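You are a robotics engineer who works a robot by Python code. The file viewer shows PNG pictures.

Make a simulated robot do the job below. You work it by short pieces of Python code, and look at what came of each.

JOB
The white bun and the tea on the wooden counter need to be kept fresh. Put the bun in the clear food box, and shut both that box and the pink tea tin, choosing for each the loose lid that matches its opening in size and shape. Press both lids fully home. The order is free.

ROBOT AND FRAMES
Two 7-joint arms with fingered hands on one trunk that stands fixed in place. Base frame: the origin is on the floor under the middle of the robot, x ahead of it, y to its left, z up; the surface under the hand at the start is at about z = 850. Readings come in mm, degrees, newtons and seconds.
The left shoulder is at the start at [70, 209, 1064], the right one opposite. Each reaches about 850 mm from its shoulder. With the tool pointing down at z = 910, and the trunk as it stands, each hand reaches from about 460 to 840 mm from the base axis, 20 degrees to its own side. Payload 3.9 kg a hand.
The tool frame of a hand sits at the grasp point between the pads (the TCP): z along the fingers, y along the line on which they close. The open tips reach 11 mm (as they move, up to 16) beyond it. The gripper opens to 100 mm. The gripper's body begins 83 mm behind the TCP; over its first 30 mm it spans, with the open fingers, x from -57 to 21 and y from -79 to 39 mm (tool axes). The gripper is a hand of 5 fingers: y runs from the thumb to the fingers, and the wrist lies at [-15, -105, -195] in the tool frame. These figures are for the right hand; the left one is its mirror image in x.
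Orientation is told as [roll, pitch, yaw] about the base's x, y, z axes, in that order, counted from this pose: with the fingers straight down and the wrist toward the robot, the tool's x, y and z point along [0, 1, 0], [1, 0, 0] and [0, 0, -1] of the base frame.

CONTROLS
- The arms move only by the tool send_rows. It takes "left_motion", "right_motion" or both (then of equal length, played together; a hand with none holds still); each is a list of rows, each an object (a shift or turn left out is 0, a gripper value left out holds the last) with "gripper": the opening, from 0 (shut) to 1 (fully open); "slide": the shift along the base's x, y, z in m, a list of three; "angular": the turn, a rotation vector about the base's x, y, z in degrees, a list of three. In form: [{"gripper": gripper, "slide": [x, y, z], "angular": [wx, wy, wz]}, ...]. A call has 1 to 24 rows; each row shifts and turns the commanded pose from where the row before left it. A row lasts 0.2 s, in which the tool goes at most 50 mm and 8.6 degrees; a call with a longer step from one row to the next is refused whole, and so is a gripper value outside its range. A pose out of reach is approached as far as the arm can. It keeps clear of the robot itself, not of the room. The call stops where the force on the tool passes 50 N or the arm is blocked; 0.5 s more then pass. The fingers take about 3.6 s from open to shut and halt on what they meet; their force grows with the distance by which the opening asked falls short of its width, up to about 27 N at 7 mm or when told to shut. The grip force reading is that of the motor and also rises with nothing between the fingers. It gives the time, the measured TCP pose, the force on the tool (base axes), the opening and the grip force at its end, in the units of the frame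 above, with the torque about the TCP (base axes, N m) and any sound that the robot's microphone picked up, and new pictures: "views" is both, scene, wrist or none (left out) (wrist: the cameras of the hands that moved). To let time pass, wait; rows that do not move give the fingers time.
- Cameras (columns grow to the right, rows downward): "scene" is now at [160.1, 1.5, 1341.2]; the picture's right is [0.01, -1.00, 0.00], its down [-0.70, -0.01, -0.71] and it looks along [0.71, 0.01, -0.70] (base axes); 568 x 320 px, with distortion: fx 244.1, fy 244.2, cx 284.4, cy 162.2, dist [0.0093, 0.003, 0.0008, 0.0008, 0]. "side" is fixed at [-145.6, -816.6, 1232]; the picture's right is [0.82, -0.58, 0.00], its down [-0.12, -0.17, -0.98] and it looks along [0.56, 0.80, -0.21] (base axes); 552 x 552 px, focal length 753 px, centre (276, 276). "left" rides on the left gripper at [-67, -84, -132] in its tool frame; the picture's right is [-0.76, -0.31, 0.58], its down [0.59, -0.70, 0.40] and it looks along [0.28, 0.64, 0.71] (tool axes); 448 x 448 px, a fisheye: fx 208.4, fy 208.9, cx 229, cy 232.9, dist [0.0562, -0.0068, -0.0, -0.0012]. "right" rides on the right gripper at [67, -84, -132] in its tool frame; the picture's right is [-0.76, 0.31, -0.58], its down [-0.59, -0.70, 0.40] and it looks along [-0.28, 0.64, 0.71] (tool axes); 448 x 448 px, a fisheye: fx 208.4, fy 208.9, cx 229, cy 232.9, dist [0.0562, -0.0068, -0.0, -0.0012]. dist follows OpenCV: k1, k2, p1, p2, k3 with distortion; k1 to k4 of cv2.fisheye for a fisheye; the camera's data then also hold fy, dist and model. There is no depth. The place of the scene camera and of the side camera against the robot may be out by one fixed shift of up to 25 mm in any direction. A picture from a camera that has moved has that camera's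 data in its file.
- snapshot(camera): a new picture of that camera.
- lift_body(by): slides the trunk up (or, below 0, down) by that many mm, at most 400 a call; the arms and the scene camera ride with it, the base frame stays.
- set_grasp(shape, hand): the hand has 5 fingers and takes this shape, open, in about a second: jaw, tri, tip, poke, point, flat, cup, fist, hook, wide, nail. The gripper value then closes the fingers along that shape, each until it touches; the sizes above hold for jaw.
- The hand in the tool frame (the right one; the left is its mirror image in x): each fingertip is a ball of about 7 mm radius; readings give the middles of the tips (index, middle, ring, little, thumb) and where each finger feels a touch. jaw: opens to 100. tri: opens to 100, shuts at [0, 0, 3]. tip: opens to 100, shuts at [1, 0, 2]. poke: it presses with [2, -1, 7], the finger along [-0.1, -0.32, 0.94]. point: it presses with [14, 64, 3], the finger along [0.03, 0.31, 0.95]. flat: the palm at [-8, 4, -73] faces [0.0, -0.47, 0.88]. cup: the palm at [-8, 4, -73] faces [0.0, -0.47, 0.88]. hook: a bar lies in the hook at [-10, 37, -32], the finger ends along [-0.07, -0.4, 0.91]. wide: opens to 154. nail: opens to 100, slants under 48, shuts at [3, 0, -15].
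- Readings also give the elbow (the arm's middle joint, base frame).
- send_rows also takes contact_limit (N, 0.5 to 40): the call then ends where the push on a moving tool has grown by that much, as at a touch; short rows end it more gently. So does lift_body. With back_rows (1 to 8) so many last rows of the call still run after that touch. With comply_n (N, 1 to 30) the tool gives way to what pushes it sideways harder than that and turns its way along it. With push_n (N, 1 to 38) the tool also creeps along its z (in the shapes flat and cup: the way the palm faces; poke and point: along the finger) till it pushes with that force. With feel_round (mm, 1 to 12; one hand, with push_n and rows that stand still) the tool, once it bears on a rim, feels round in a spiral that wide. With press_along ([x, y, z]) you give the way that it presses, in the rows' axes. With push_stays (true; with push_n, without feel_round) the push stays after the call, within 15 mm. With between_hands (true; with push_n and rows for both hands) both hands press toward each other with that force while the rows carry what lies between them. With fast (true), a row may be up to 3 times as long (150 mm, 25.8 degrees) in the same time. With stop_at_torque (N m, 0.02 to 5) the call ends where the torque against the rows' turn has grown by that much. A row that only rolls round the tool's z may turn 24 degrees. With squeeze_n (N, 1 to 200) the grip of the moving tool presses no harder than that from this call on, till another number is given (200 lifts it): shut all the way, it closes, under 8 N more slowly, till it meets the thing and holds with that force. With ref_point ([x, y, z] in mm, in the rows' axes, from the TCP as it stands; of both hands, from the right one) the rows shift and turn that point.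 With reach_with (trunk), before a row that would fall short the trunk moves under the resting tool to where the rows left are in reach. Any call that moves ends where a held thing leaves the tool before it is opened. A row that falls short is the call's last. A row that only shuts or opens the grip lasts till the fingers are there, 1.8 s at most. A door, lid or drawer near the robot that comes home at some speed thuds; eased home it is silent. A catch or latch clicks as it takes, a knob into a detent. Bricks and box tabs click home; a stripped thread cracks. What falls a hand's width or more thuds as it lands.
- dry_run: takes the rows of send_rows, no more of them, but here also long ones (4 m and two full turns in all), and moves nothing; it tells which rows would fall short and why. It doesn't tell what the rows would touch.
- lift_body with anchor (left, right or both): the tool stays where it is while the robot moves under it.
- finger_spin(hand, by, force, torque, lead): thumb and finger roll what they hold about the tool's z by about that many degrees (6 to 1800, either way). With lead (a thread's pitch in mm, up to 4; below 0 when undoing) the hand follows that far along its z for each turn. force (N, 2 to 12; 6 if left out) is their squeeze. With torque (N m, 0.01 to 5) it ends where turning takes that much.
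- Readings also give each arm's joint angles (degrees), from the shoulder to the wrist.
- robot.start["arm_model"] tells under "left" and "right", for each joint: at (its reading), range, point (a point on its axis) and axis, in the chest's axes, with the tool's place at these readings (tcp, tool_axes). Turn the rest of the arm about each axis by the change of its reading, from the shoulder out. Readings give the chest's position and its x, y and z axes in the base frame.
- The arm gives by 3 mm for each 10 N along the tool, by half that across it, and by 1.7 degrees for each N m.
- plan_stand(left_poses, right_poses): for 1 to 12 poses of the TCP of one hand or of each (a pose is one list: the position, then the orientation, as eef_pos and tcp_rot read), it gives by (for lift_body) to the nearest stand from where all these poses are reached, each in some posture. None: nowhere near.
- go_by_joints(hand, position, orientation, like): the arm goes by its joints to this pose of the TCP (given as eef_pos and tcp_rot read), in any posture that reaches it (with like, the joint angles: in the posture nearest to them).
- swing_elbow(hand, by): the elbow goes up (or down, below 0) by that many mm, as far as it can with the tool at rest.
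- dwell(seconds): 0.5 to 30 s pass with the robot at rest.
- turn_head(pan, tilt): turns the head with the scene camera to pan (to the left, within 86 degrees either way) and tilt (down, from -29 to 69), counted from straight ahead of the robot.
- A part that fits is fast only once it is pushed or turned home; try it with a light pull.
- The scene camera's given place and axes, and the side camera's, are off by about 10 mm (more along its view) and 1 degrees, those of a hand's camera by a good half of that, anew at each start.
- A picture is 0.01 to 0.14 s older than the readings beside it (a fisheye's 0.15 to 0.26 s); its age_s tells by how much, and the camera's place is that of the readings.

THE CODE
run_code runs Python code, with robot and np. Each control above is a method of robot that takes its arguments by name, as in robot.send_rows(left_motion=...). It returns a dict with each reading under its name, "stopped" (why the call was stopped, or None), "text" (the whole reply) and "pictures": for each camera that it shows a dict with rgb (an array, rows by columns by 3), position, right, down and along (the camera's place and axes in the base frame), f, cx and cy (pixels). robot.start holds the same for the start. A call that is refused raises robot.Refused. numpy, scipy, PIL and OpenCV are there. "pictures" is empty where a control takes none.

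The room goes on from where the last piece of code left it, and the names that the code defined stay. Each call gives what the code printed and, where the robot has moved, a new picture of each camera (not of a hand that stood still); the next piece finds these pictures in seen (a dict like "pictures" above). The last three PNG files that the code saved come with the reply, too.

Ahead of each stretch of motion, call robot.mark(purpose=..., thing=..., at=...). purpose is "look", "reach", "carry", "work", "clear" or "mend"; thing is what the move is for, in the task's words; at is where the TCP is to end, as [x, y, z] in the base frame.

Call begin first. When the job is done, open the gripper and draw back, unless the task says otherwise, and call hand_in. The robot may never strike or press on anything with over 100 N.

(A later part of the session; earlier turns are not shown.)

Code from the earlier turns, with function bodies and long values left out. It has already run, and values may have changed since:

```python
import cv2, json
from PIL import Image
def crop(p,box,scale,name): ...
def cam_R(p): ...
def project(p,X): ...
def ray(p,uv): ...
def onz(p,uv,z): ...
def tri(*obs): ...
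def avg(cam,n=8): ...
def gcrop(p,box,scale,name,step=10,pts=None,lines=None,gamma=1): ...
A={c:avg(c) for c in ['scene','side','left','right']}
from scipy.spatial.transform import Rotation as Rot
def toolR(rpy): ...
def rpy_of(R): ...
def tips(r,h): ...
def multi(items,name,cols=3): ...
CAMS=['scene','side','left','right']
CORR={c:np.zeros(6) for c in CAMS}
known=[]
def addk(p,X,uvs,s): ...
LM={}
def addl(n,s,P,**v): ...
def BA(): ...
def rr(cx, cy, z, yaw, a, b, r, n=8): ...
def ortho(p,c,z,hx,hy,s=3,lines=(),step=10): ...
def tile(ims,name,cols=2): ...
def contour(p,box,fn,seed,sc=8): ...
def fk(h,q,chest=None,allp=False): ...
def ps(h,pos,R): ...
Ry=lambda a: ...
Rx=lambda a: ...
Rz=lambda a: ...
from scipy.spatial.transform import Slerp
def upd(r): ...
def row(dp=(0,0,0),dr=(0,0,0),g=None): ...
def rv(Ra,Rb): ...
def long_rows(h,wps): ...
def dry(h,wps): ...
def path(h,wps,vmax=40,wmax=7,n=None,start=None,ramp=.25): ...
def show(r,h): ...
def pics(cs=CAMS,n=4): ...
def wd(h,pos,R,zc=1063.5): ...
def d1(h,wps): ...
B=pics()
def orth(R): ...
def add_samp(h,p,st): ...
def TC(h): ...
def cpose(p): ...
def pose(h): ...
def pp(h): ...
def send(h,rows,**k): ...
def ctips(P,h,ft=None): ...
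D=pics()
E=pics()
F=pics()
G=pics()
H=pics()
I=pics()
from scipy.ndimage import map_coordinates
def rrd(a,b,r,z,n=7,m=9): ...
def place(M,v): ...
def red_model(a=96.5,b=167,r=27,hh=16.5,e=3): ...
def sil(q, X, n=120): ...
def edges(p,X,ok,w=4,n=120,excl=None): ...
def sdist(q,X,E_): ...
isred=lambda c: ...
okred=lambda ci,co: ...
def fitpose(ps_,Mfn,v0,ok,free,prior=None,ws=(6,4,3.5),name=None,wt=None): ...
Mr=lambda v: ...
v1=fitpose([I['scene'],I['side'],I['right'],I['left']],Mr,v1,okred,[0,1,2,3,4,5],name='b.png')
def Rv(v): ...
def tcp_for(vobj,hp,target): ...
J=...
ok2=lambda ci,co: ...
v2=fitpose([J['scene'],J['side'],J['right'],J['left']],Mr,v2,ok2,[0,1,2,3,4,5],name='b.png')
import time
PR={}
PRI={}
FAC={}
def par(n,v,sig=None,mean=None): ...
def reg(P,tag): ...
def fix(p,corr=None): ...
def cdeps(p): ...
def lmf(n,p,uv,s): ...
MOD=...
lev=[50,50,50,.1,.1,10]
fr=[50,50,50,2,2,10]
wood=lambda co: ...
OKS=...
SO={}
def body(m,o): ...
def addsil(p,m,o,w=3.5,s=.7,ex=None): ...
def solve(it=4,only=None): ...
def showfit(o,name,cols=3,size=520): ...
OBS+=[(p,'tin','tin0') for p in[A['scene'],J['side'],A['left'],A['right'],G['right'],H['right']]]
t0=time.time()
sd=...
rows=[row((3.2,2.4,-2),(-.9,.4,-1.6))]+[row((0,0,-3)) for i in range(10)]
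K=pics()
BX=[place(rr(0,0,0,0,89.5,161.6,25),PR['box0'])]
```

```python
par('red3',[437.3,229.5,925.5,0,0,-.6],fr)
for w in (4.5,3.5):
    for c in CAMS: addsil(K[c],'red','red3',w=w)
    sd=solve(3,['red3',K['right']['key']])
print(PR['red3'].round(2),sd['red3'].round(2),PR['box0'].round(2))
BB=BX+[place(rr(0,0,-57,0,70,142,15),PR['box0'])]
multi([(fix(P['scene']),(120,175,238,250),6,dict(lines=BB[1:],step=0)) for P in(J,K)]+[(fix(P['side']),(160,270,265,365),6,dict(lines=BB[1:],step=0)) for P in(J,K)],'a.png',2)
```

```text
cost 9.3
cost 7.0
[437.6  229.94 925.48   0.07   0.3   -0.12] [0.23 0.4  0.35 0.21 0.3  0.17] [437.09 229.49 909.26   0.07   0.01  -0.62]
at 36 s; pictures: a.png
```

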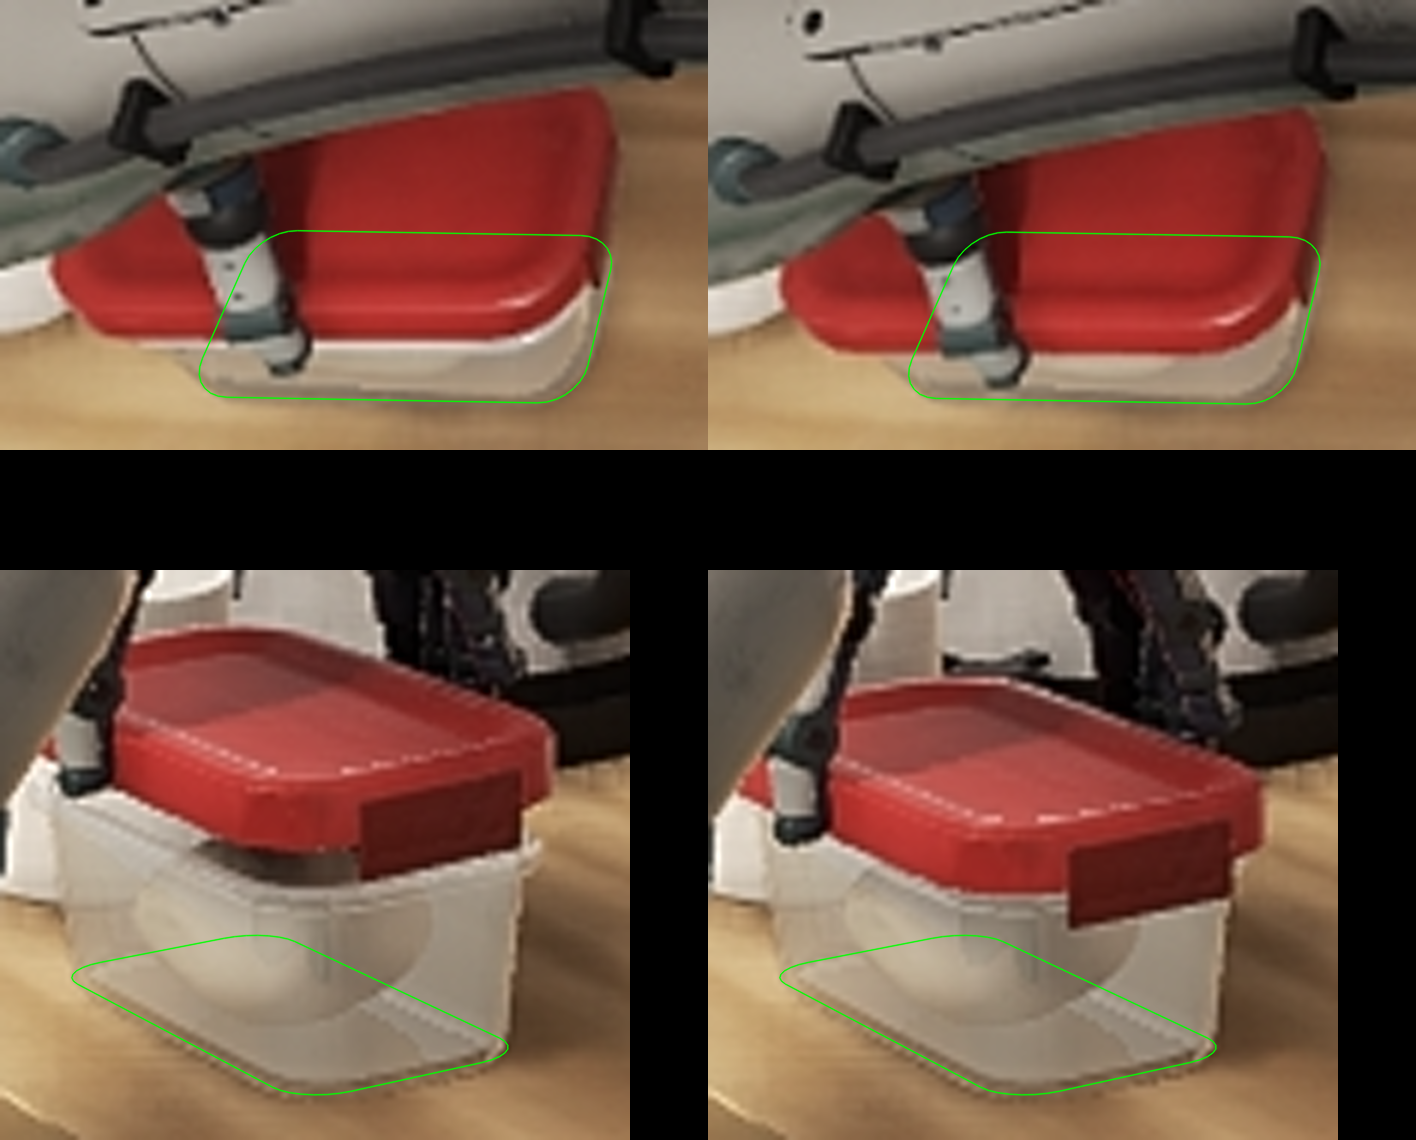

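```python
robot.mark(purpose='work',thing='red lid on the clear food box',at=[443,235.5,904])
r=send('right',[row() for i in range(6)],push_n=20)
def refit(tag,o,m,v,cs=CAMS,sig=None,ws=(5,4,3.5)):
    P=pics(); reg(P,tag); par(o,v,sig or fr)
    for w in ws:
        for c in cs: addsil(P[c],m,o,w=w)
        sd=solve(3,[o,P['right']['key']])
    print(o,PR[o].round(2),sd[o].round(2)); return P
v=PR['red3'].copy(); v[2]+=pose('right')[0][2]-917.2
L=refit('L','red4','red',v)
multi([(fix(P['side']),(160,270,265,365),6,dict(lines=BB[1:],step=0)) for P in(K,L)],'l.png',2)
```

```text
t 38.0 stopped None
   right_eef_pos: [443.2, 235.7, 905.5]
   right_tcp_rot: [-0.7, 0.5, 2.3]
   right_contact_force: [-1.0, 1.1, 17.3]
   right_mean force: [-0.58, -0.11, 9.7]
   right_ft_torque: [-0.15, 0.12, 0.0]
   right_grip_width: 100.2
   right_grip_force: 15.4
   right_shape: wide
   right_fingertips: [[6.0, 51.2, -1.3], [-10.9, 48.0, 3.6], [-27.7, 47.9, 1.7], [-42.7, 46.8, -16.0], [0.6, -57.9, 2.1]]
   right_touch: [[7.7, 43.7, -11.7], [-11.3, 43.8, 3.6], [-27.9, 42.5, -5.5], -, [0.0, -53.4, -0.5]]
   right_joint angles: [127.6, -17.9, 67.8, 83.1, -63.7, -79.2, 120.2]
   right_elbow: [288.5, -94.7, 1216.6]
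   right joints allow a turn about the tool's z of: [0.0, -140.0]
   chest position: [-3.0, -1.3, 1064.4]
   heard: snap
  CAMPOSE right [443.  235.6 905.4] [-0.68  0.49  2.25]
cost 20.2
cost 15.2
cost 13.2
red4 [438.03 229.44 915.77  -0.16  -0.25  -1.03] [0.21 0.4  0.28 0.2  0.34 0.18]
at 38 s; pictures: scene, right, side, l.png
```

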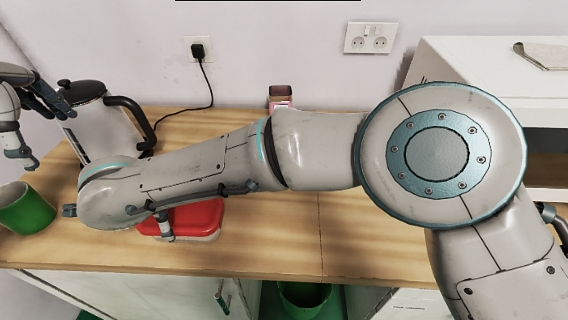

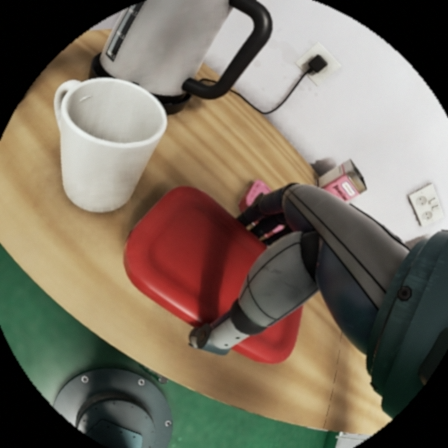

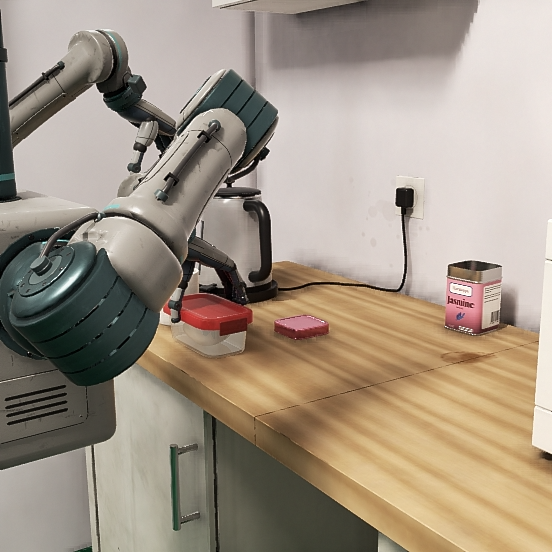

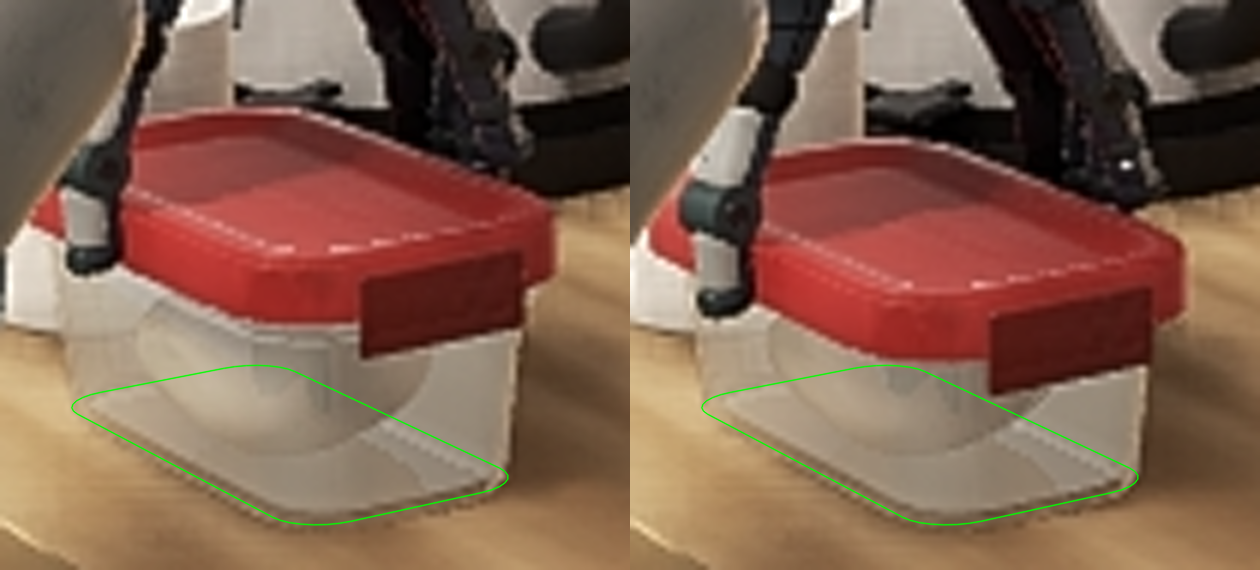

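```python
r=send('right',[row(g=0)]+[row() for i in range(5)],push_n=30,squeeze_n=25)
M=refit('M','red5','red',PR['red4'].copy())
multi([(fix(P['side']),(160,270,265,365),6,dict(lines=BB[1:],step=0)) for P in(L,M)],'m.png',2)
```

```text
t 39.8 stopped None
   right_eef_pos: [443.2, 235.1, 904.0]
   right_tcp_rot: [-0.6, -0.1, 2.3]
   right_contact_force: [-1.9, -0.5, 27.6]
   right_mean force: [-2.16, -0.72, 26.8]
   right_ft_torque: [-0.17, 0.09, 0.0]
   right_grip_width: 98.7
   right_grip_force: 25.0
   right_shape: wide
   right_fingertips: [[6.8, 52.3, 0.6], [-10.9, 47.6, 3.6], [-28.1, 48.9, 1.0], [-43.0, 44.7, -17.3], [1.5, -57.9, 1.6]]
   right_touch: [[7.1, 44.6, -12.9], [-10.8, 44.4, 2.9], [-28.2, 42.4, -13.4], [-41.4, 42.3, -14.2], [0.1, -52.5, 0.9]]
   right_joint angles: [126.7, -17.7, 68.1, 83.3, -64.9, -79.7, 121.0]
   right_elbow: [287.0, -93.0, 1211.8]
   right joints allow a turn about the tool's z of: [0.0, -140.0]
   chest position: [-2.4, -2.3, 1063.0]
  CAMPOSE right [443.5 235.5 902.4] [-0.56  0.06  2.23]
cost 16.3
cost 15.5
cost 14.6
red5 [438.82 229.9  915.29  -0.28  -0.29  -1.04] [0.22 0.33 0.28 0.22 0.34 0.18]
at 40 s; pictures: scene, side, m.png
```

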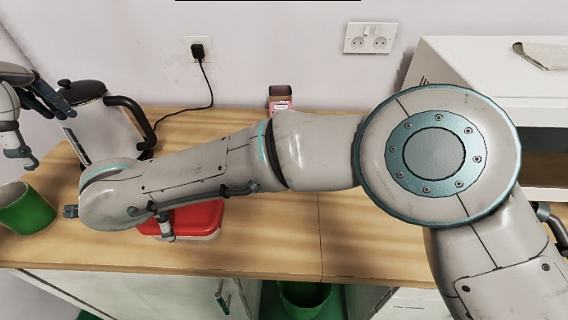

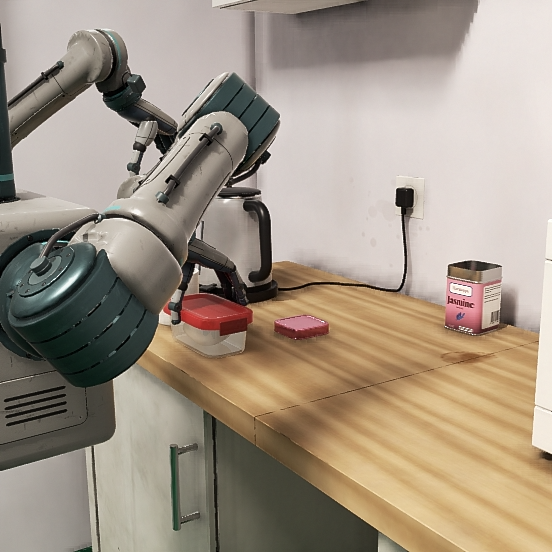

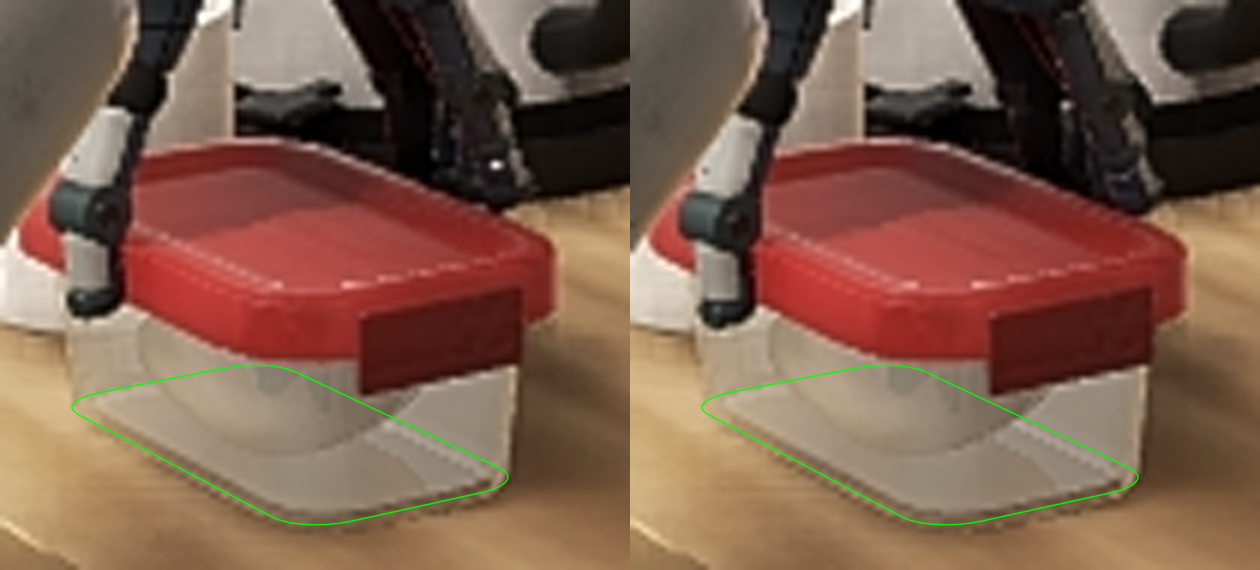

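```python
robot.mark(purpose='work',thing='red lid, light pull check',at=[443,235.5,912])
r=send('right',[row((0,0,3)) for i in range(4)]+[row(),row()])
N_=pics()
multi([(fix(P['side']),(160,270,265,365),6,dict(lines=BB[1:],step=0)) for P in(M,N_)],'n.png',2)
```

```text
t 41.2 stopped None
   right_eef_pos: [443.3, 235.1, 905.4]
   right_tcp_rot: [-0.7, 0.3, 2.6]
   right_contact_force: [-1.4, -0.2, 8.6]
   right_mean force: [-0.87, -0.55, 8.39]
   right_ft_torque: [0.04, -0.13, 0.03]
   right_grip_width: 98.5
   right_grip_force: 25.2
   right_shape: wide
   right_fingertips: [[6.8, 52.3, 0.6], [-11.6, 49.1, 3.7], [-27.8, 49.2, 0.9], [-43.5, 45.4, -15.8], [1.5, -57.9, 1.6]]
   right_touch: [[7.5, 44.5, -12.5], [-10.7, 44.1, 3.5], [-27.0, 42.1, -5.7], [-43.0, 42.3, -12.1], [1.0, -53.0, 1.3]]
   right_joint angles: [127.5, -17.6, 68.0, 83.5, -64.1, -79.4, 120.5]
   right_elbow: [288.6, -93.0, 1216.8]
   right joints allow a turn about the tool's z of: [0.0, -140.0]
   chest position: [-1.4, -0.8, 1063.3]
  CAMPOSE right [443.5 235.3 905.5] [-0.75  0.3   2.46]
at 41 s; pictures: scene, side, n.png
```

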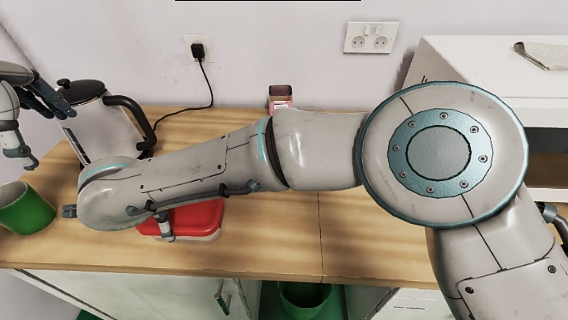

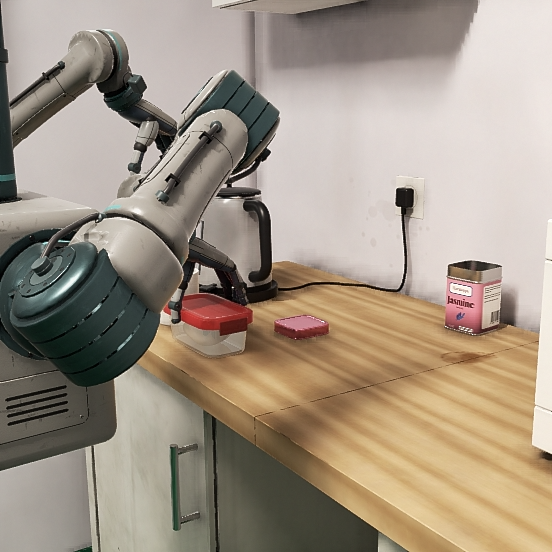

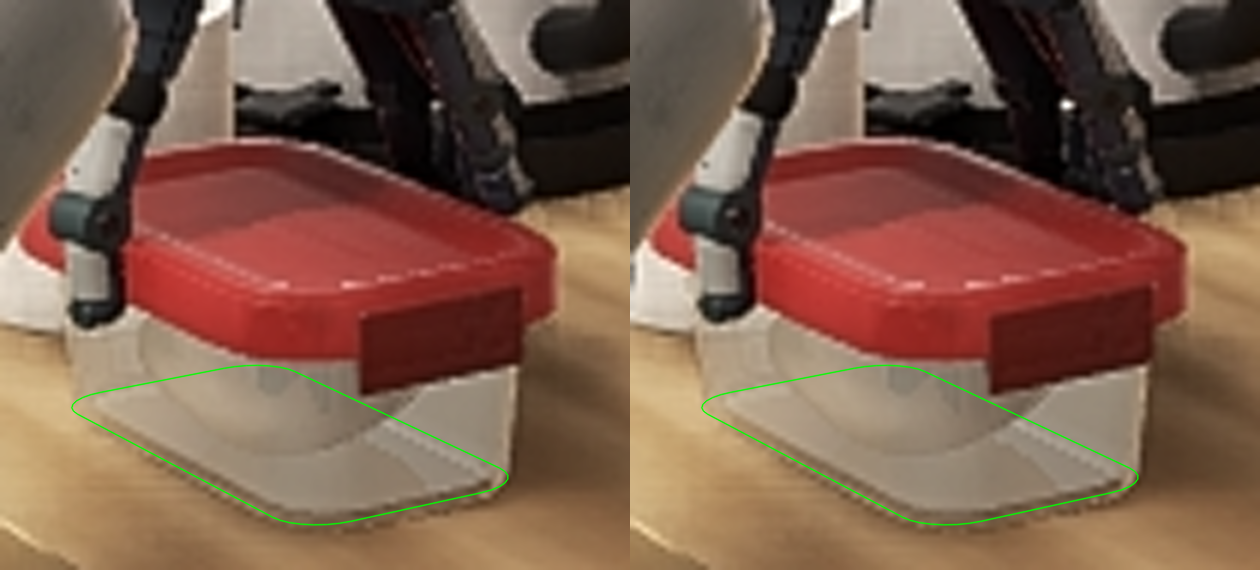

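```python
r=send('right',[row((0,0,3)) for i in range(4)]+[row(),row()])
N_=pics()
multi([(fix(P['side']),(160,270,265,365),6,dict(lines=BB[1:],step=0)) for P in(M,N_)],'n.png',2)
```

```text
t 42.6 stopped None
   right_eef_pos: [444.4, 234.5, 914.0]
   right_tcp_rot: [-0.8, 0.7, 2.4]
   right_contact_force: [0.4, 0.0, -2.0]
   right_mean force: [-0.15, -0.26, -1.79]
   right_ft_torque: [-0.01, -0.02, 0.0]
   right_grip_width: 95.2
   right_grip_force: 25.0
   right_shape: wide
   right_fingertips: [[6.8, 52.3, 0.6], [-11.5, 48.1, 4.3], [-27.7, 48.9, 0.8], [-41.7, 44.8, -16.3], [1.5, -57.0, 3.2]]
   right_touch: [[6.9, 45.4, -11.5], [-11.1, 44.3, 3.6], [-27.9, 43.7, -5.8], [-42.0, 41.9, -11.7], [0.7, -52.7, 1.6]]
   right_joint angles: [128.3, -17.4, 68.6, 83.1, -62.6, -80.0, 119.7]
   right_elbow: [285.6, -97.3, 1217.3]
   right joints allow a turn about the tool's z of: [0.0, -140.0]
   chest position: [0.3, -0.4, 1063.6]
  CAMPOSE right [444.6 236.4 911.9] [-0.83  0.67  2.45]
at 43 s; pictures: scene, right, side, n.png
```

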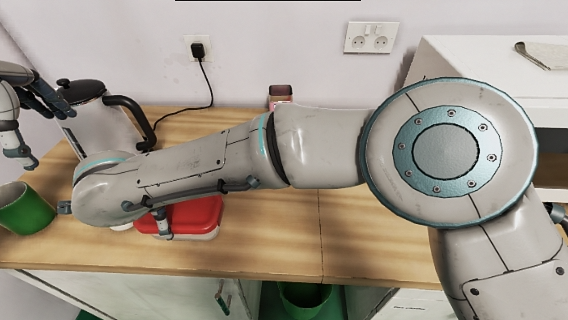

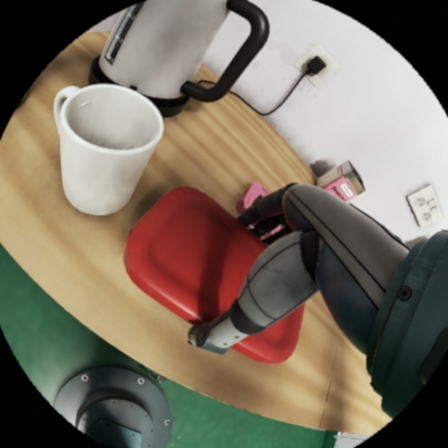

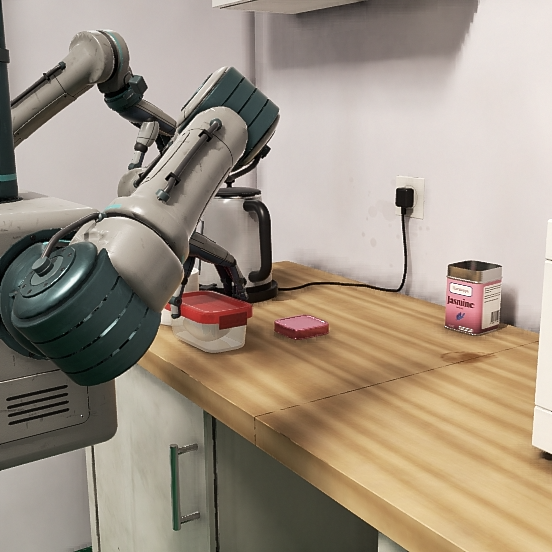

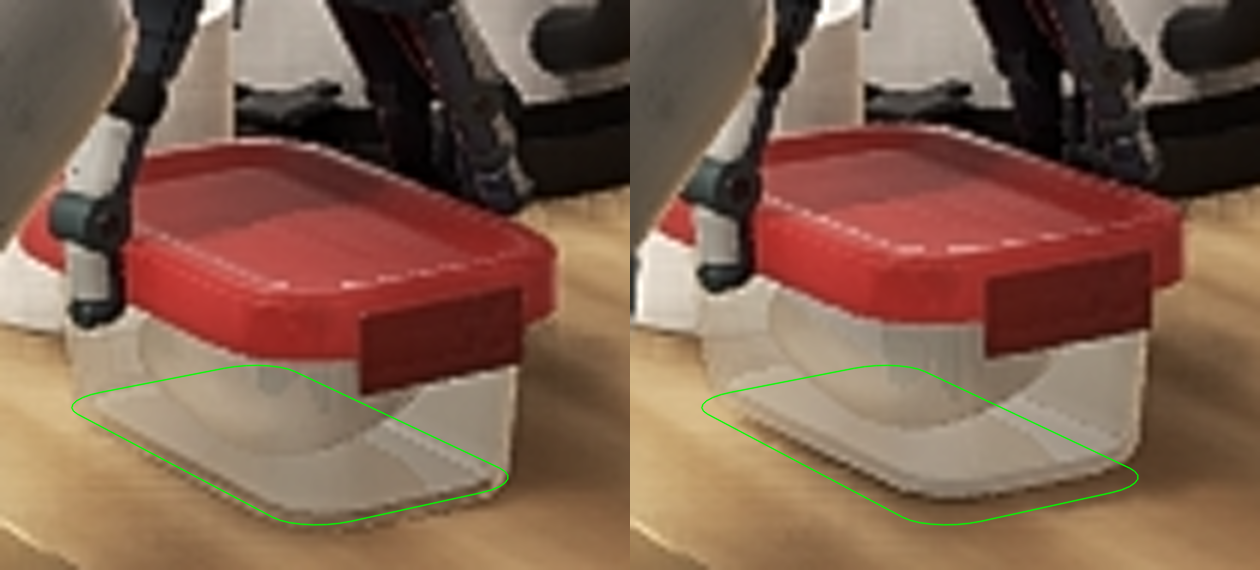

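```python
robot.mark(purpose='carry',thing='closed food box back onto the counter',at=[444,235.5,905])
r=send('right',[row((-.3,0,-3.2),(.25,-.15,0)) for i in range(3)]+[row(),row()])
robot.mark(purpose='clear',thing='red lid',at=[446,234,950])
r=send('right',[row(g=.78)])
robot.mark(purpose='reach',thing='pink lid of the tea tin',at=[608.5,197.3,862.5])
rows=path('right',[((448,233,942),toolR([0,0,2])),((530,212,958),toolR([0,0,0])),((596,199,940),toolR([0,0,-1.1])),((610,197.3,915),toolR([0,0,-1.1]))],vmax=32)
print(len(rows)); d=robot.dry_run(right_motion=rows)['text']; print(d)
if d.startswith('every'):
    r=send('right',rows)
    r=upd(robot.set_grasp(shape='tri',hand='right')); show(r,'right')
    O=pics(); reg(O,'O')
    multi([(fix(O['side']),(160,270,265,365),6,dict(lines=BB[1:],step=0)),(fix(O['left']),(300,220,448,335),4,dict(lines=BX,step=0))],'o.png',2)
```

```text
t 43.9 stopped None
   right_eef_pos: [442.9, 235.0, 906.5]
   right_tcp_rot: [-0.2, 0.0, 2.4]
   right_contact_force: [-0.5, 0.7, 3.7]
   right_mean force: [0.18, -0.26, 2.96]
   right_ft_torque: [0.05, -0.04, -0.02]
   right_grip_width: 95.5
   right_grip_force: 25.3
   right_shape: wide
   right_fingertips: [[6.0, 51.2, 0.5], [-11.3, 47.0, 4.2], [-27.7, 48.9, 0.8], [-42.7, 49.6, -18.5], [1.5, -57.5, 2.2]]
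   right_touch: [[7.5, 45.2, -12.0], [-10.8, 44.6, 4.2], [-27.3, 42.6, -6.0], -, [0.0, -53.0, 0.5]]
   right_joint angles: [127.3, -17.4, 68.3, 84.1, -65.0, -79.3, 121.4]
   right_elbow: [291.3, -94.7, 1217.7]
   right joints allow a turn about the tool's z of: [0.0, -140.0]
   chest position: [0.7, 0.1, 1065.9]
  CAMPOSE right [442.7 237.3 905.4] [-0.22  0.04  2.46]
t 45.9 stopped None
   right_eef_pos: [442.8, 235.0, 906.8]
   right_tcp_rot: [-0.4, 0.0, 2.4]
   right_contact_force: [0.3, 0.2, -0.3]
   right_mean force: [0.16, 0.02, 0.02]
   right_ft_torque: [-0.02, 0.0, -0.03]
   right_grip_width: 121.3
   right_grip_force: 0.1
   right_shape: wide
   right_fingertips: [[5.8, 65.3, -5.4], [-11.2, 67.7, -1.7], [-27.0, 66.1, -5.5], [-43.3, 62.0, -26.6], [0.2, -67.7, -3.3]]
   right_joint angles: [127.4, -17.4, 68.3, 84.1, -64.8, -79.4, 121.3]
   right_elbow: [291.3, -94.7, 1217.7]
   right joints allow a turn about the tool's z of: [0.0, -140.0]
   chest position: [1.0, 0.3, 1065.8]
  CAMPOSE right [442.7 237.2 905.7] [-0.34  0.15  2.48]
10
every row is in reach
right fingertips at the last pose, as now bent (base frame): [[675.0, 200.0, 919.0], [677.0, 182.0, 915.0], [675.0, 167.0, 918.0], [671.0, 150.0, 940.0], [542.0, 197.0, 916.0]]
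t 48.2 stopped None
   right_eef_pos: [610.1, 194.7, 911.5]
   right_tcp_rot: [0.3, 0.3, -1.2]
   right_contact_force: [-0.5, 0.2, 0.1]
   right_ft_torque: [0.0, 0.01, -0.02]
   right_grip_width: 121.0
   right_grip_force: 0.1
   right_shape: wide
   right_fingertips: [[5.8, 65.3, -5.4], [-11.3, 66.7, -2.4], [-27.4, 68.1, -6.1], [-43.2, 63.1, -27.4], [-1.6, -67.8, -2.6]]
   right_joint angles: [112.0, -16.7, 64.3, 53.2, -67.7, -76.8, 95.9]
   right_elbow: [323.6, -101.1, 1151.0]
   right joints allow a turn about the tool's z of: [10.0, -80.0]
   chest position: [1.0, 0.2, 1065.8]
  CAMPOSE right [609.7 195.8 910.1] [ 0.15  0.18 -1.35]
t 49.1 stopped None
   right_eef_pos: [610.1, 194.6, 911.8]
   right_tcp_rot: [0.3, 0.2, -1.2]
   right_contact_force: [-0.1, 0.9, 0.2]
   right_ft_torque: [0.02, -0.02, 0.01]
   right_grip_width: 99.1
   right_grip_force: 0.0
   right_shape: tri
   right_fingertips: [[8.9, 54.9, 0.2], [-8.8, 56.7, 4.2], [-23.8, -14.8, -37.4], [-35.0, -12.3, -39.2], [0.9, -58.3, 3.5]]
   right_joint angles: [112.0, -16.7, 64.2, 53.3, -67.7, -76.8, 96.0]
   right_elbow: [323.6, -101.1, 1151.0]
   chest position: [1.0, 0.3, 1065.8]
at 49 s; pictures: scene, right, side, o.png
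```

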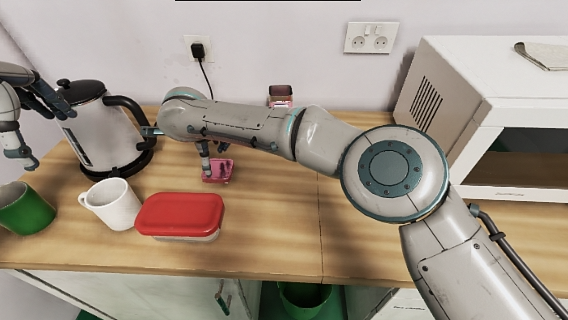

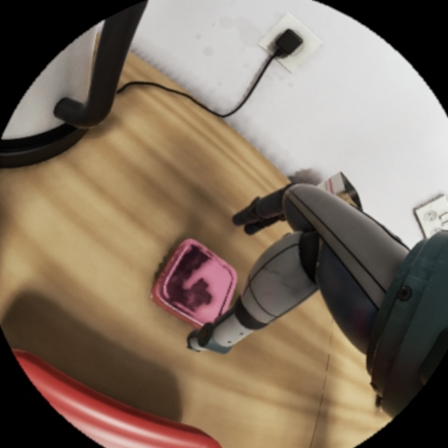

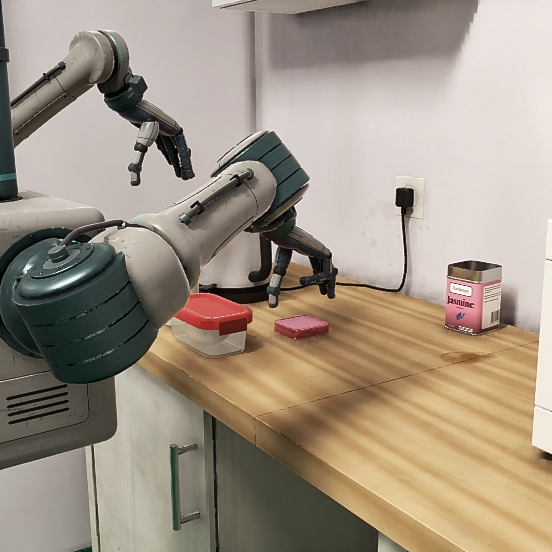

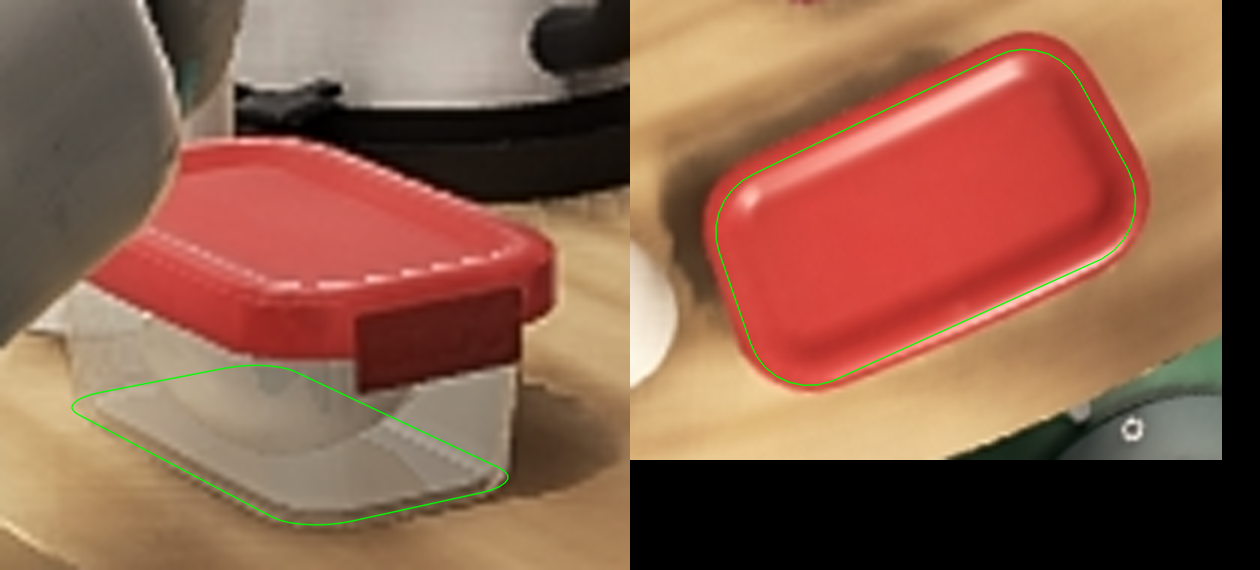

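```python
edges_rgb=edges
def edges_f(p,X,ok,w=4,n=120,excl=None):
    uv,N,_=sil(fix(p),X,n); im=p['rgb'].astype(float); t=np.arange(-w,w+.01,.25); out=[]
    for a,nn in zip(uv,N):
        if excl and excl(a): continue
        Q=a+t[:,None]*nn
        if Q.min()<0 or Q[:,0].max()>im.shape[1]-1 or Q[:,1].max()>im.shape[0]-1: continue
        c=np.stack([map_coordinates(im[...,k],[Q[:,1],Q[:,0]],order=1) for k in range(3)],1)
        f=c@[1,-2,1]; fo=f[-3:].mean(); co=c[-3:].mean(0)
        if f[:8].max()-fo<25 or fo>22 or not ok(None,co): continue
        gr=-np.convolve(np.gradient(f),np.ones(5)/5,'same'); k=gr.argmax()
        if k<5 or k>len(t)-6: continue
        ww=np.clip(gr[k-5:k+6]-gr[k]*.3,0,None); out.append(a+nn*(t[k-5:k+6]@ww/ww.sum()))
    return np.array(out).reshape(-1,2)
OKS['pink']=lambda ci,co: (co[1]>40 and co[0]>1.1*co[1] and co[1]>1.2*co[2]) or co[1]>165
def edges(p,X,ok,*a,**k): return (edges_f if ok is OKS['pink'] else edges_rgb)(p,X,ok,*a,**k)
OBS+=[(O['right'],'pink','pink0'),(F['right'],'pink','pink0')]
for w in(4.5,3.5):
    for o in OBS:
        if o[1]=='pink': addsil(*o,w=w)
    sd=solve(3)
for n in ['c_scene','c_side','c_left','c_right','zt','s_pink','pink0','tin0','s_tin','p_rightO']: print(n,PR[n].round(2),sd[n].round(2))
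showfit(['pink0'],'a.png',5,380)
def true_pose(p):
    q=dict(p); v=PR[p['key']]; R=orth(cam_R(p)); q['position']=p['position']+R.T@v[:3]; q['right'],q['down'],q['along']=Rot.from_rotvec(v[3:],degrees=True).as_matrix()@R; return cpose(q)
p,R=true_pose(O['right']); print(p.round(1),rpy_of(R).round(2))
```

```text
cost 238.8
cost 236.0
c_scene [-6.26  3.52 -7.9   0.28  0.05 -0.2 ] [0.58 0.95 0.53 0.09 0.05 0.06]
c_side [-6.92  3.   -1.12  0.38  0.2  -0.56] [1.16 0.56 1.1  0.02 0.05 0.05]
c_left [ 2.14 -4.95 -1.75  0.17 -0.28 -0.06] [0.72 0.76 0.77 0.14 0.13 0.13]
c_right [ 1.95  0.04 -6.7   0.36  0.11 -0.13] [0.27 0.33 0.31 0.08 0.07 0.06]
zt [848.81] [0.59]
s_pink [75.18 13.38 18.72  0.97] [0.24 0.39 0.35 0.39]
pink0 [607.67 196.91 867.49  -0.03  -0.04  -2.1 ] [0.34 0.27 0.44 0.09 0.1  0.22]
tin0 [858.38  31.52 962.45   0.02   0.02   4.15] [0.7  0.4  0.46 0.09 0.1  0.39]
s_tin [ 69.84  10.27 109.34] [0.34 0.87 0.4 ]
p_rightO [-0.17  0.24  0.1   0.05  0.05  0.  ] [0.32 0.42 0.46 0.1  0.08 0.12]
pink0 scene 32 -0.06 0.14 | pink0 side 44 -0.13 0.13 | pink0 p_left0 43 0.1 0.19 | pink0 p_rightA 40 -0.22 0.23 | pink0 p_rightB 36 -0.25 0.25 | pink0 p_rightD 58 0.19 0.24 | pink0 p_rightE 59 -0.02 0.2 | pink0 p_rightO 72 0.07 0.36 | pink0 p_rightF 58 0.2 0.27 | 
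[609.4 195.7 910. ] [ 0.16  0.18 -1.39]
at 49 s; pictures: a.png
```

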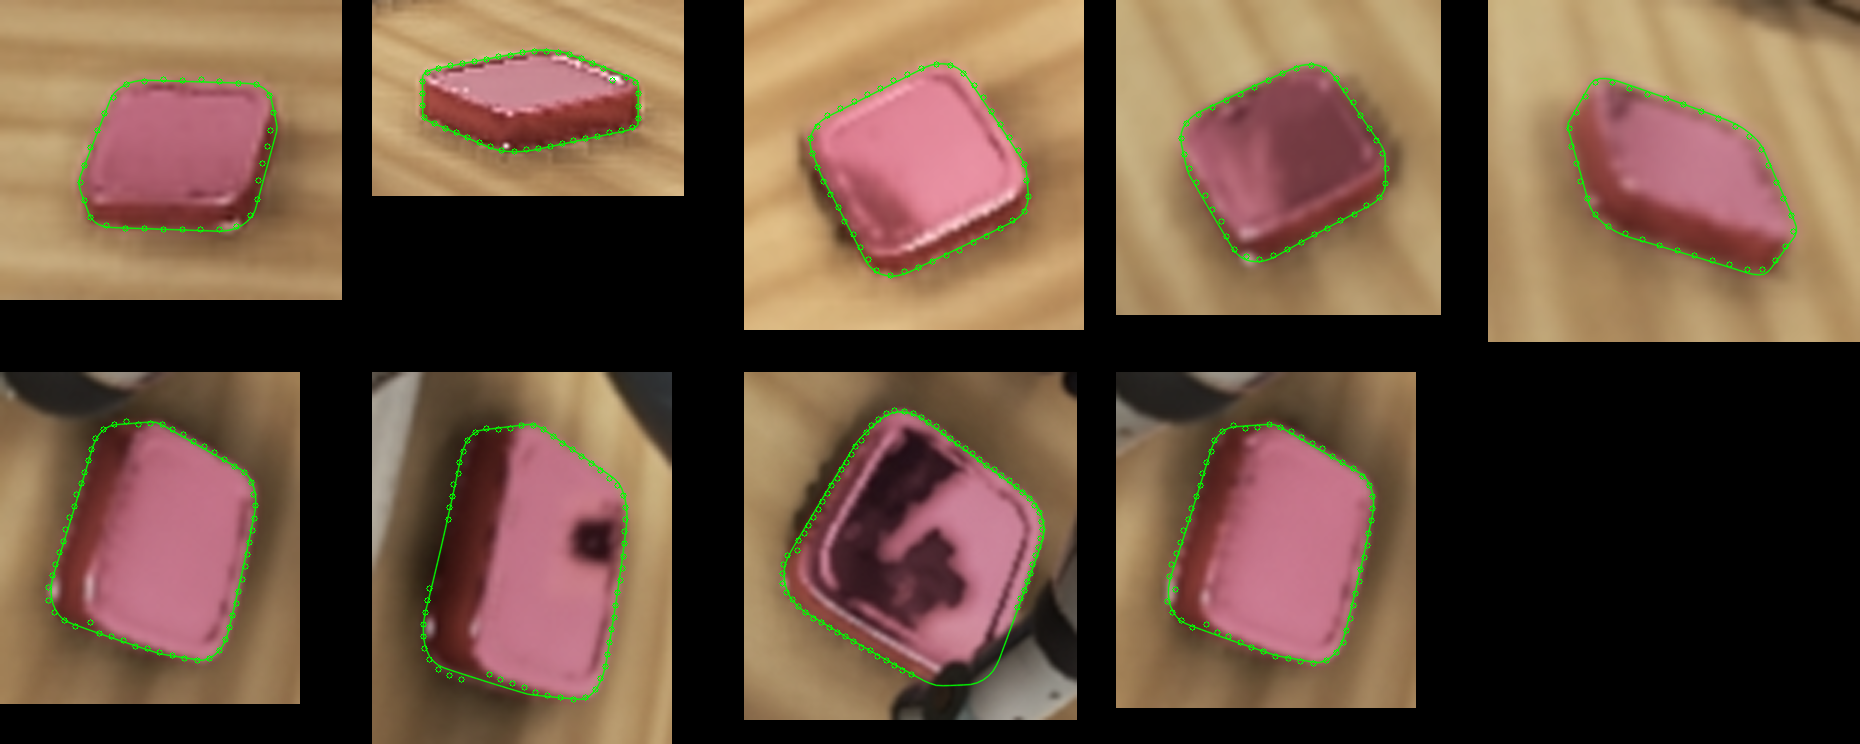

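```python
robot.mark(purpose='reach',thing='pink lid of the tea tin',at=[609.3,197,863])
rows=path('right',[((609.5,197,863.3),toolR([0,0,-2.1]))],vmax=16)
rows[0]['gripper']=.9
r=send('right',rows)
p,R=pose('right')
if abs(p[2]-863)<2.5 and r['stopped'] is None:
    r=send('right',[row(g=0)],squeeze_n=18)
    Q=refit('Q','pink1','pink',PR['pink0'].copy(),ws=(6,4,3.5))
    showfit(['pink1'],'q.png',4,380)
```

```text
t 50.4 stopped None
   right_eef_pos: [610.3, 196.3, 865.1]
   right_tcp_rot: [0.3, -0.4, -1.8]
   right_contact_force: [-0.3, 0.2, -0.5]
   right_ft_torque: [-0.02, 0.0, 0.0]
   right_grip_width: 90.8
   right_grip_force: 0.0
   right_shape: tri
   right_fingertips: [[9.2, 50.7, 1.0], [-8.9, 51.2, 4.2], [-24.0, -16.8, -40.0], [-32.7, -14.3, -47.3], [-0.1, -53.4, 2.8]]
   right_joint angles: [109.0, -18.3, 59.4, 53.8, -70.8, -71.8, 98.6]
   right_elbow: [327.6, -96.8, 1135.6]
   right joints allow a turn about the tool's z of: [0.0, -90.0]
   chest position: [0.9, 0.3, 1065.8]
  CAMPOSE right [610.  196.7 864.5] [ 0.18 -0.37 -1.88]
t 51.9 stopped None
   right_eef_pos: [610.4, 196.3, 865.2]
   right_tcp_rot: [0.3, -0.4, -1.8]
   right_contact_force: [0.3, 0.1, 1.1]
   right_mean force: [-0.21, 0.07, 0.08]
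   right_ft_torque: [-0.02, -0.04, -0.01]
   right_grip_width: 78.3
   right_grip_force: 17.8
   right_shape: tri
   right_fingertips: [[7.6, 46.3, 3.8], [-8.8, 45.9, 3.4], [-22.3, -17.2, -46.7], [-32.8, -16.9, -56.8], [0.2, -44.9, 3.4]]
   right_touch: [[8.5, 40.6, 0.6], [-8.9, 41.1, 3.5], -, -, [-0.2, -41.0, 3.1]]
   right_joint angles: [109.0, -18.3, 59.4, 53.8, -70.8, -71.8, 98.6]
   right_elbow: [327.6, -96.8, 1135.6]
   right joints allow a turn about the tool's z of: [0.0, -90.0]
   chest position: [1.0, 0.3, 1065.8]
  CAMPOSE right [610.1 196.7 864.7] [ 0.19 -0.41 -1.87]
cost 44.3
cost 41.4
cost 27.4
pink1 [609.25 196.38 867.87  -0.85  -0.47  -3.1 ] [0.4  0.38 0.3  0.44 0.55 0.45]
pink1 scene 16 -0.0 0.12 | pink1 side 31 0.17 0.28 | pink1 p_left0 18 -0.07 0.2 | pink1 p_rightQ 42 0.12 0.37 |
at 52 s; pictures: scene, right, side, q.png
```

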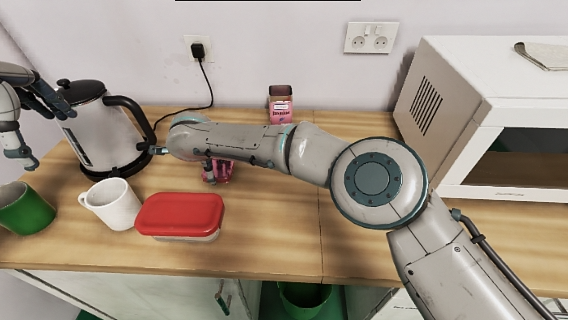

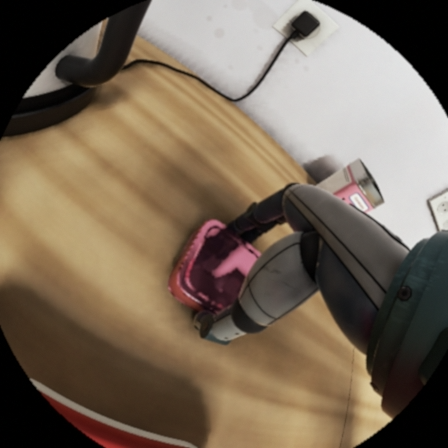

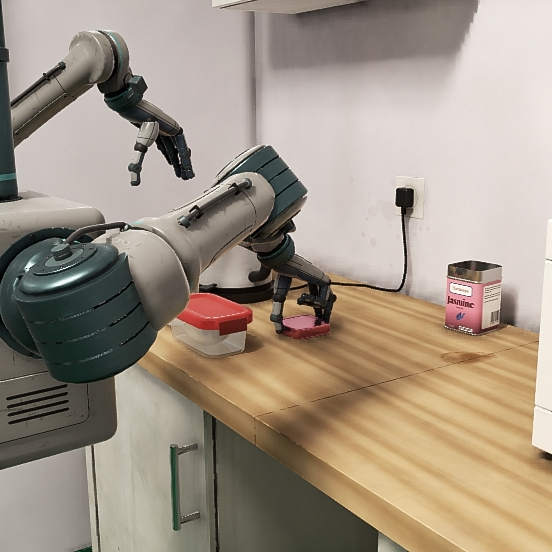

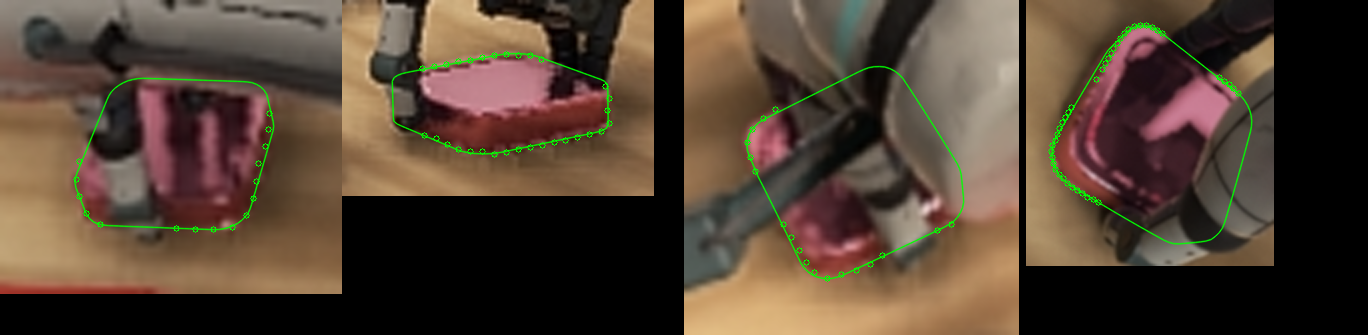

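```python
f=lambda **k: tri(*[(fix(A[c]),np.array(uv,float)) for c,uv in k.items()])
print('knob',f(scene=(63,82),side=(229,181))); print('handle low',f(scene=(152,140),left=(260,206),side=(264,275))); print('handle top',f(scene=(128,101),left=(230,177),side=(263,210)))
print('mw top',f(scene=(492,104),right=(314,410)))
RLg=Rz(4.2)@Ry(-58)@toolR([0,0,-90]); tinc=PR['tin0'][:3].copy()
Lg=np.array([tinc[0],tinc[1],880])+Rz(4.2)@[-14,0,0]; Lpre=np.array([tinc[0],tinc[1],893])+Rz(4.2)@[-75,0,0]
print(Lg,Lpre,wd('left',Lg,RLg,1065.8))
pL,RL0=pose('left'); sl=Slerp([0,1],Rot.from_matrix([RL0,RLg])); Rs=lambda t:sl(t).as_matrix()
lrows=path('left',[((545,245,1085),Rs(.38)),((690,75,975),Rs(.82)),(Lpre,RLg)],n=19)
rrows=path('right',[((609,190,905),toolR([0,0,2])),((603,30,985),toolR([0,0,50])),((598,-105,1012),toolR([0,0,90]))],n=15)
print(len(lrows),len(rrows))
lrows=[row() for i in range(24-len(lrows))]+lrows; rrows+= [row() for i in range(24-len(rrows))]
print(robot.dry_run(left_motion=lrows,right_motion=rrows)['text'])
near=np.array([620,0,0.])
Ln=near+[0,0,880]+Rz(4.2)@[-14,0,0]
a=long_rows('left',[(pL,RL0),((545,245,1085),Rs(.38)),((690,75,975),Rs(.82)),(Lpre,RLg),(Lg,RLg),(Lg+[-5,0,15],RLg),(Ln+[0,0,15],RLg),(Ln,RLg),(Ln,RLg),(Ln,RLg)])
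W_=((598,-105,1012),toolR([0,0,90]))
b=long_rows('right',[((603,30,985),toolR([0,0,50]))]+[W_]*7+[((620,0,995),toolR([0,0,94])),((620,0,955),toolR([0,0,94]))])
print(robot.dry_run(left_motion=a,right_motion=b)['text'])
```

```text
knob (array([ 656.8,  504.6, 1086.6]), [array([-0.1,  0.3]), array([ 0.2, -0.2])])
handle low (array([655.4, 372.1, 917.5]), [array([0.4, 1.7]), array([-0.6,  1.3]), array([ 2.3, -2.4])])
handle top (array([ 645. ,  369.7, 1042.7]), [array([2.7, 2. ]), array([-2.6, -1.3]), array([-1.3, -0.7])])
mw top (array([ 520.3, -337.6, 1118.7]), [array([-0.2,  0.1]), array([0.2, 0.1])])
[844.41320627  30.49347413 880.        ] [783.57702316  26.02594411 893.        ] (array([680., 124., 996.]), np.float64(620.0))
19 15
every row is in reach
left fingertips at the last pose, as now bent (base frame): [[787.0, -29.0, 887.0], [799.0, -30.0, 899.0], [805.0, -30.0, 916.0], [795.0, -27.0, 939.0], [784.0, 84.0, 890.0]]
right fingertips at the last pose, as now bent (base frame): [[589.0, -60.0, 1010.0], [606.0, -61.0, 1009.0], [620.0, -123.0, 1060.0], [629.0, -122.0, 1069.0], [597.0, -151.0, 1010.0]]
every row is in reach
left fingertips at the last pose, as now bent (base frame): [[609.0, -56.0, 874.0], [622.0, -57.0, 886.0], [627.0, -57.0, 903.0], [617.0, -54.0, 926.0], [606.0, 57.0, 877.0]]
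right fingertips at the last pose, as now bent (base frame): [[608.0, 45.0, 953.0], [625.0, 45.0, 952.0], [643.0, -17.0, 1003.0], [652.0, -15.0, 1012.0], [622.0, -45.0, 953.0]]
at 52 s; pictures: scene, side
```

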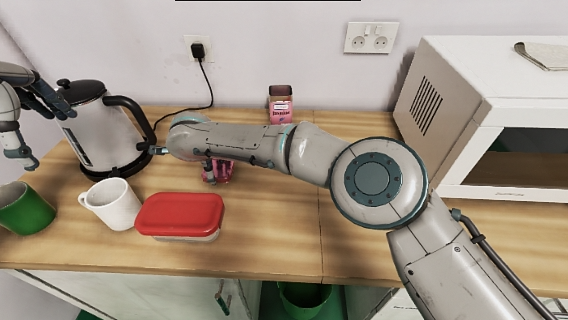

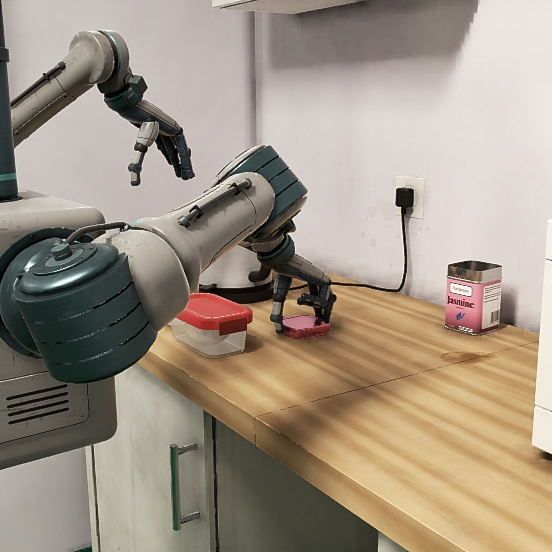

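```python
def sim(h,rows):
    p,R=pose(h); out=[]
    for x in rows:
        p=p+np.array(x['slide'])*1000; R=Rot.from_rotvec(x['angular'],degrees=True).as_matrix()@R; out.append((p,R))
    return out
SPH=np.array([[0,57,0,15],[-30,57,0,15],[0,-58,0,15],[0,0,0,50],[-18,10,-95,50],[-15,-50,-125,50],[67,-84,-132,30],[-15,-105,-195,60]],float)
def sph(h,p,R):
    s=SPH.copy()
    if h=='left': s[:,0]*=-1
    return p+s[:,:3]@R.T,s[:,3]
kh=np.array([[650,368,z] for z in range(915,1050,15)],float)
cl=[];ck=[]
for (a,Ra),(b,Rb) in zip(sim('left',lrows),sim('right',rrows)):
    X,ra=sph('left',a,Ra); Y,rb=sph('right',b,Rb)
    cl.append(int((np.linalg.norm(X[:,None]-Y[None],axis=2)-ra[:,None]-rb[None]).min())); ck.append(int((np.linalg.norm(X[:,None]-kh[None],axis=2)-ra[:,None]-15).min()))
print(cl,ck)
if min(cl)>30 and min(ck)>30:
    robot.mark(purpose='reach',thing='pink tea tin (too far back to cap where it stands)',at=[float(x) for x in Lg])
    r=upd(robot.send_rows(left_motion=lrows,right_motion=rrows)); show(r,'both'); pp('left'); pp('right')
    T_=pics(); reg(T_,'T')
```

```text
[84, 83, 79, 91, 121, 160, 199, 232, 250, 246, 241, 231, 216, 193, 159, 122, 90, 64, 36, 23, 27, 39, 48, 51] [151, 151, 151, 151, 151, 149, 144, 136, 123, 110, 104, 105, 105, 114, 133, 158, 176, 196, 191, 182, 177, 176, 175, 175]
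at 52 s; pictures: none, as the robot has not moved
```

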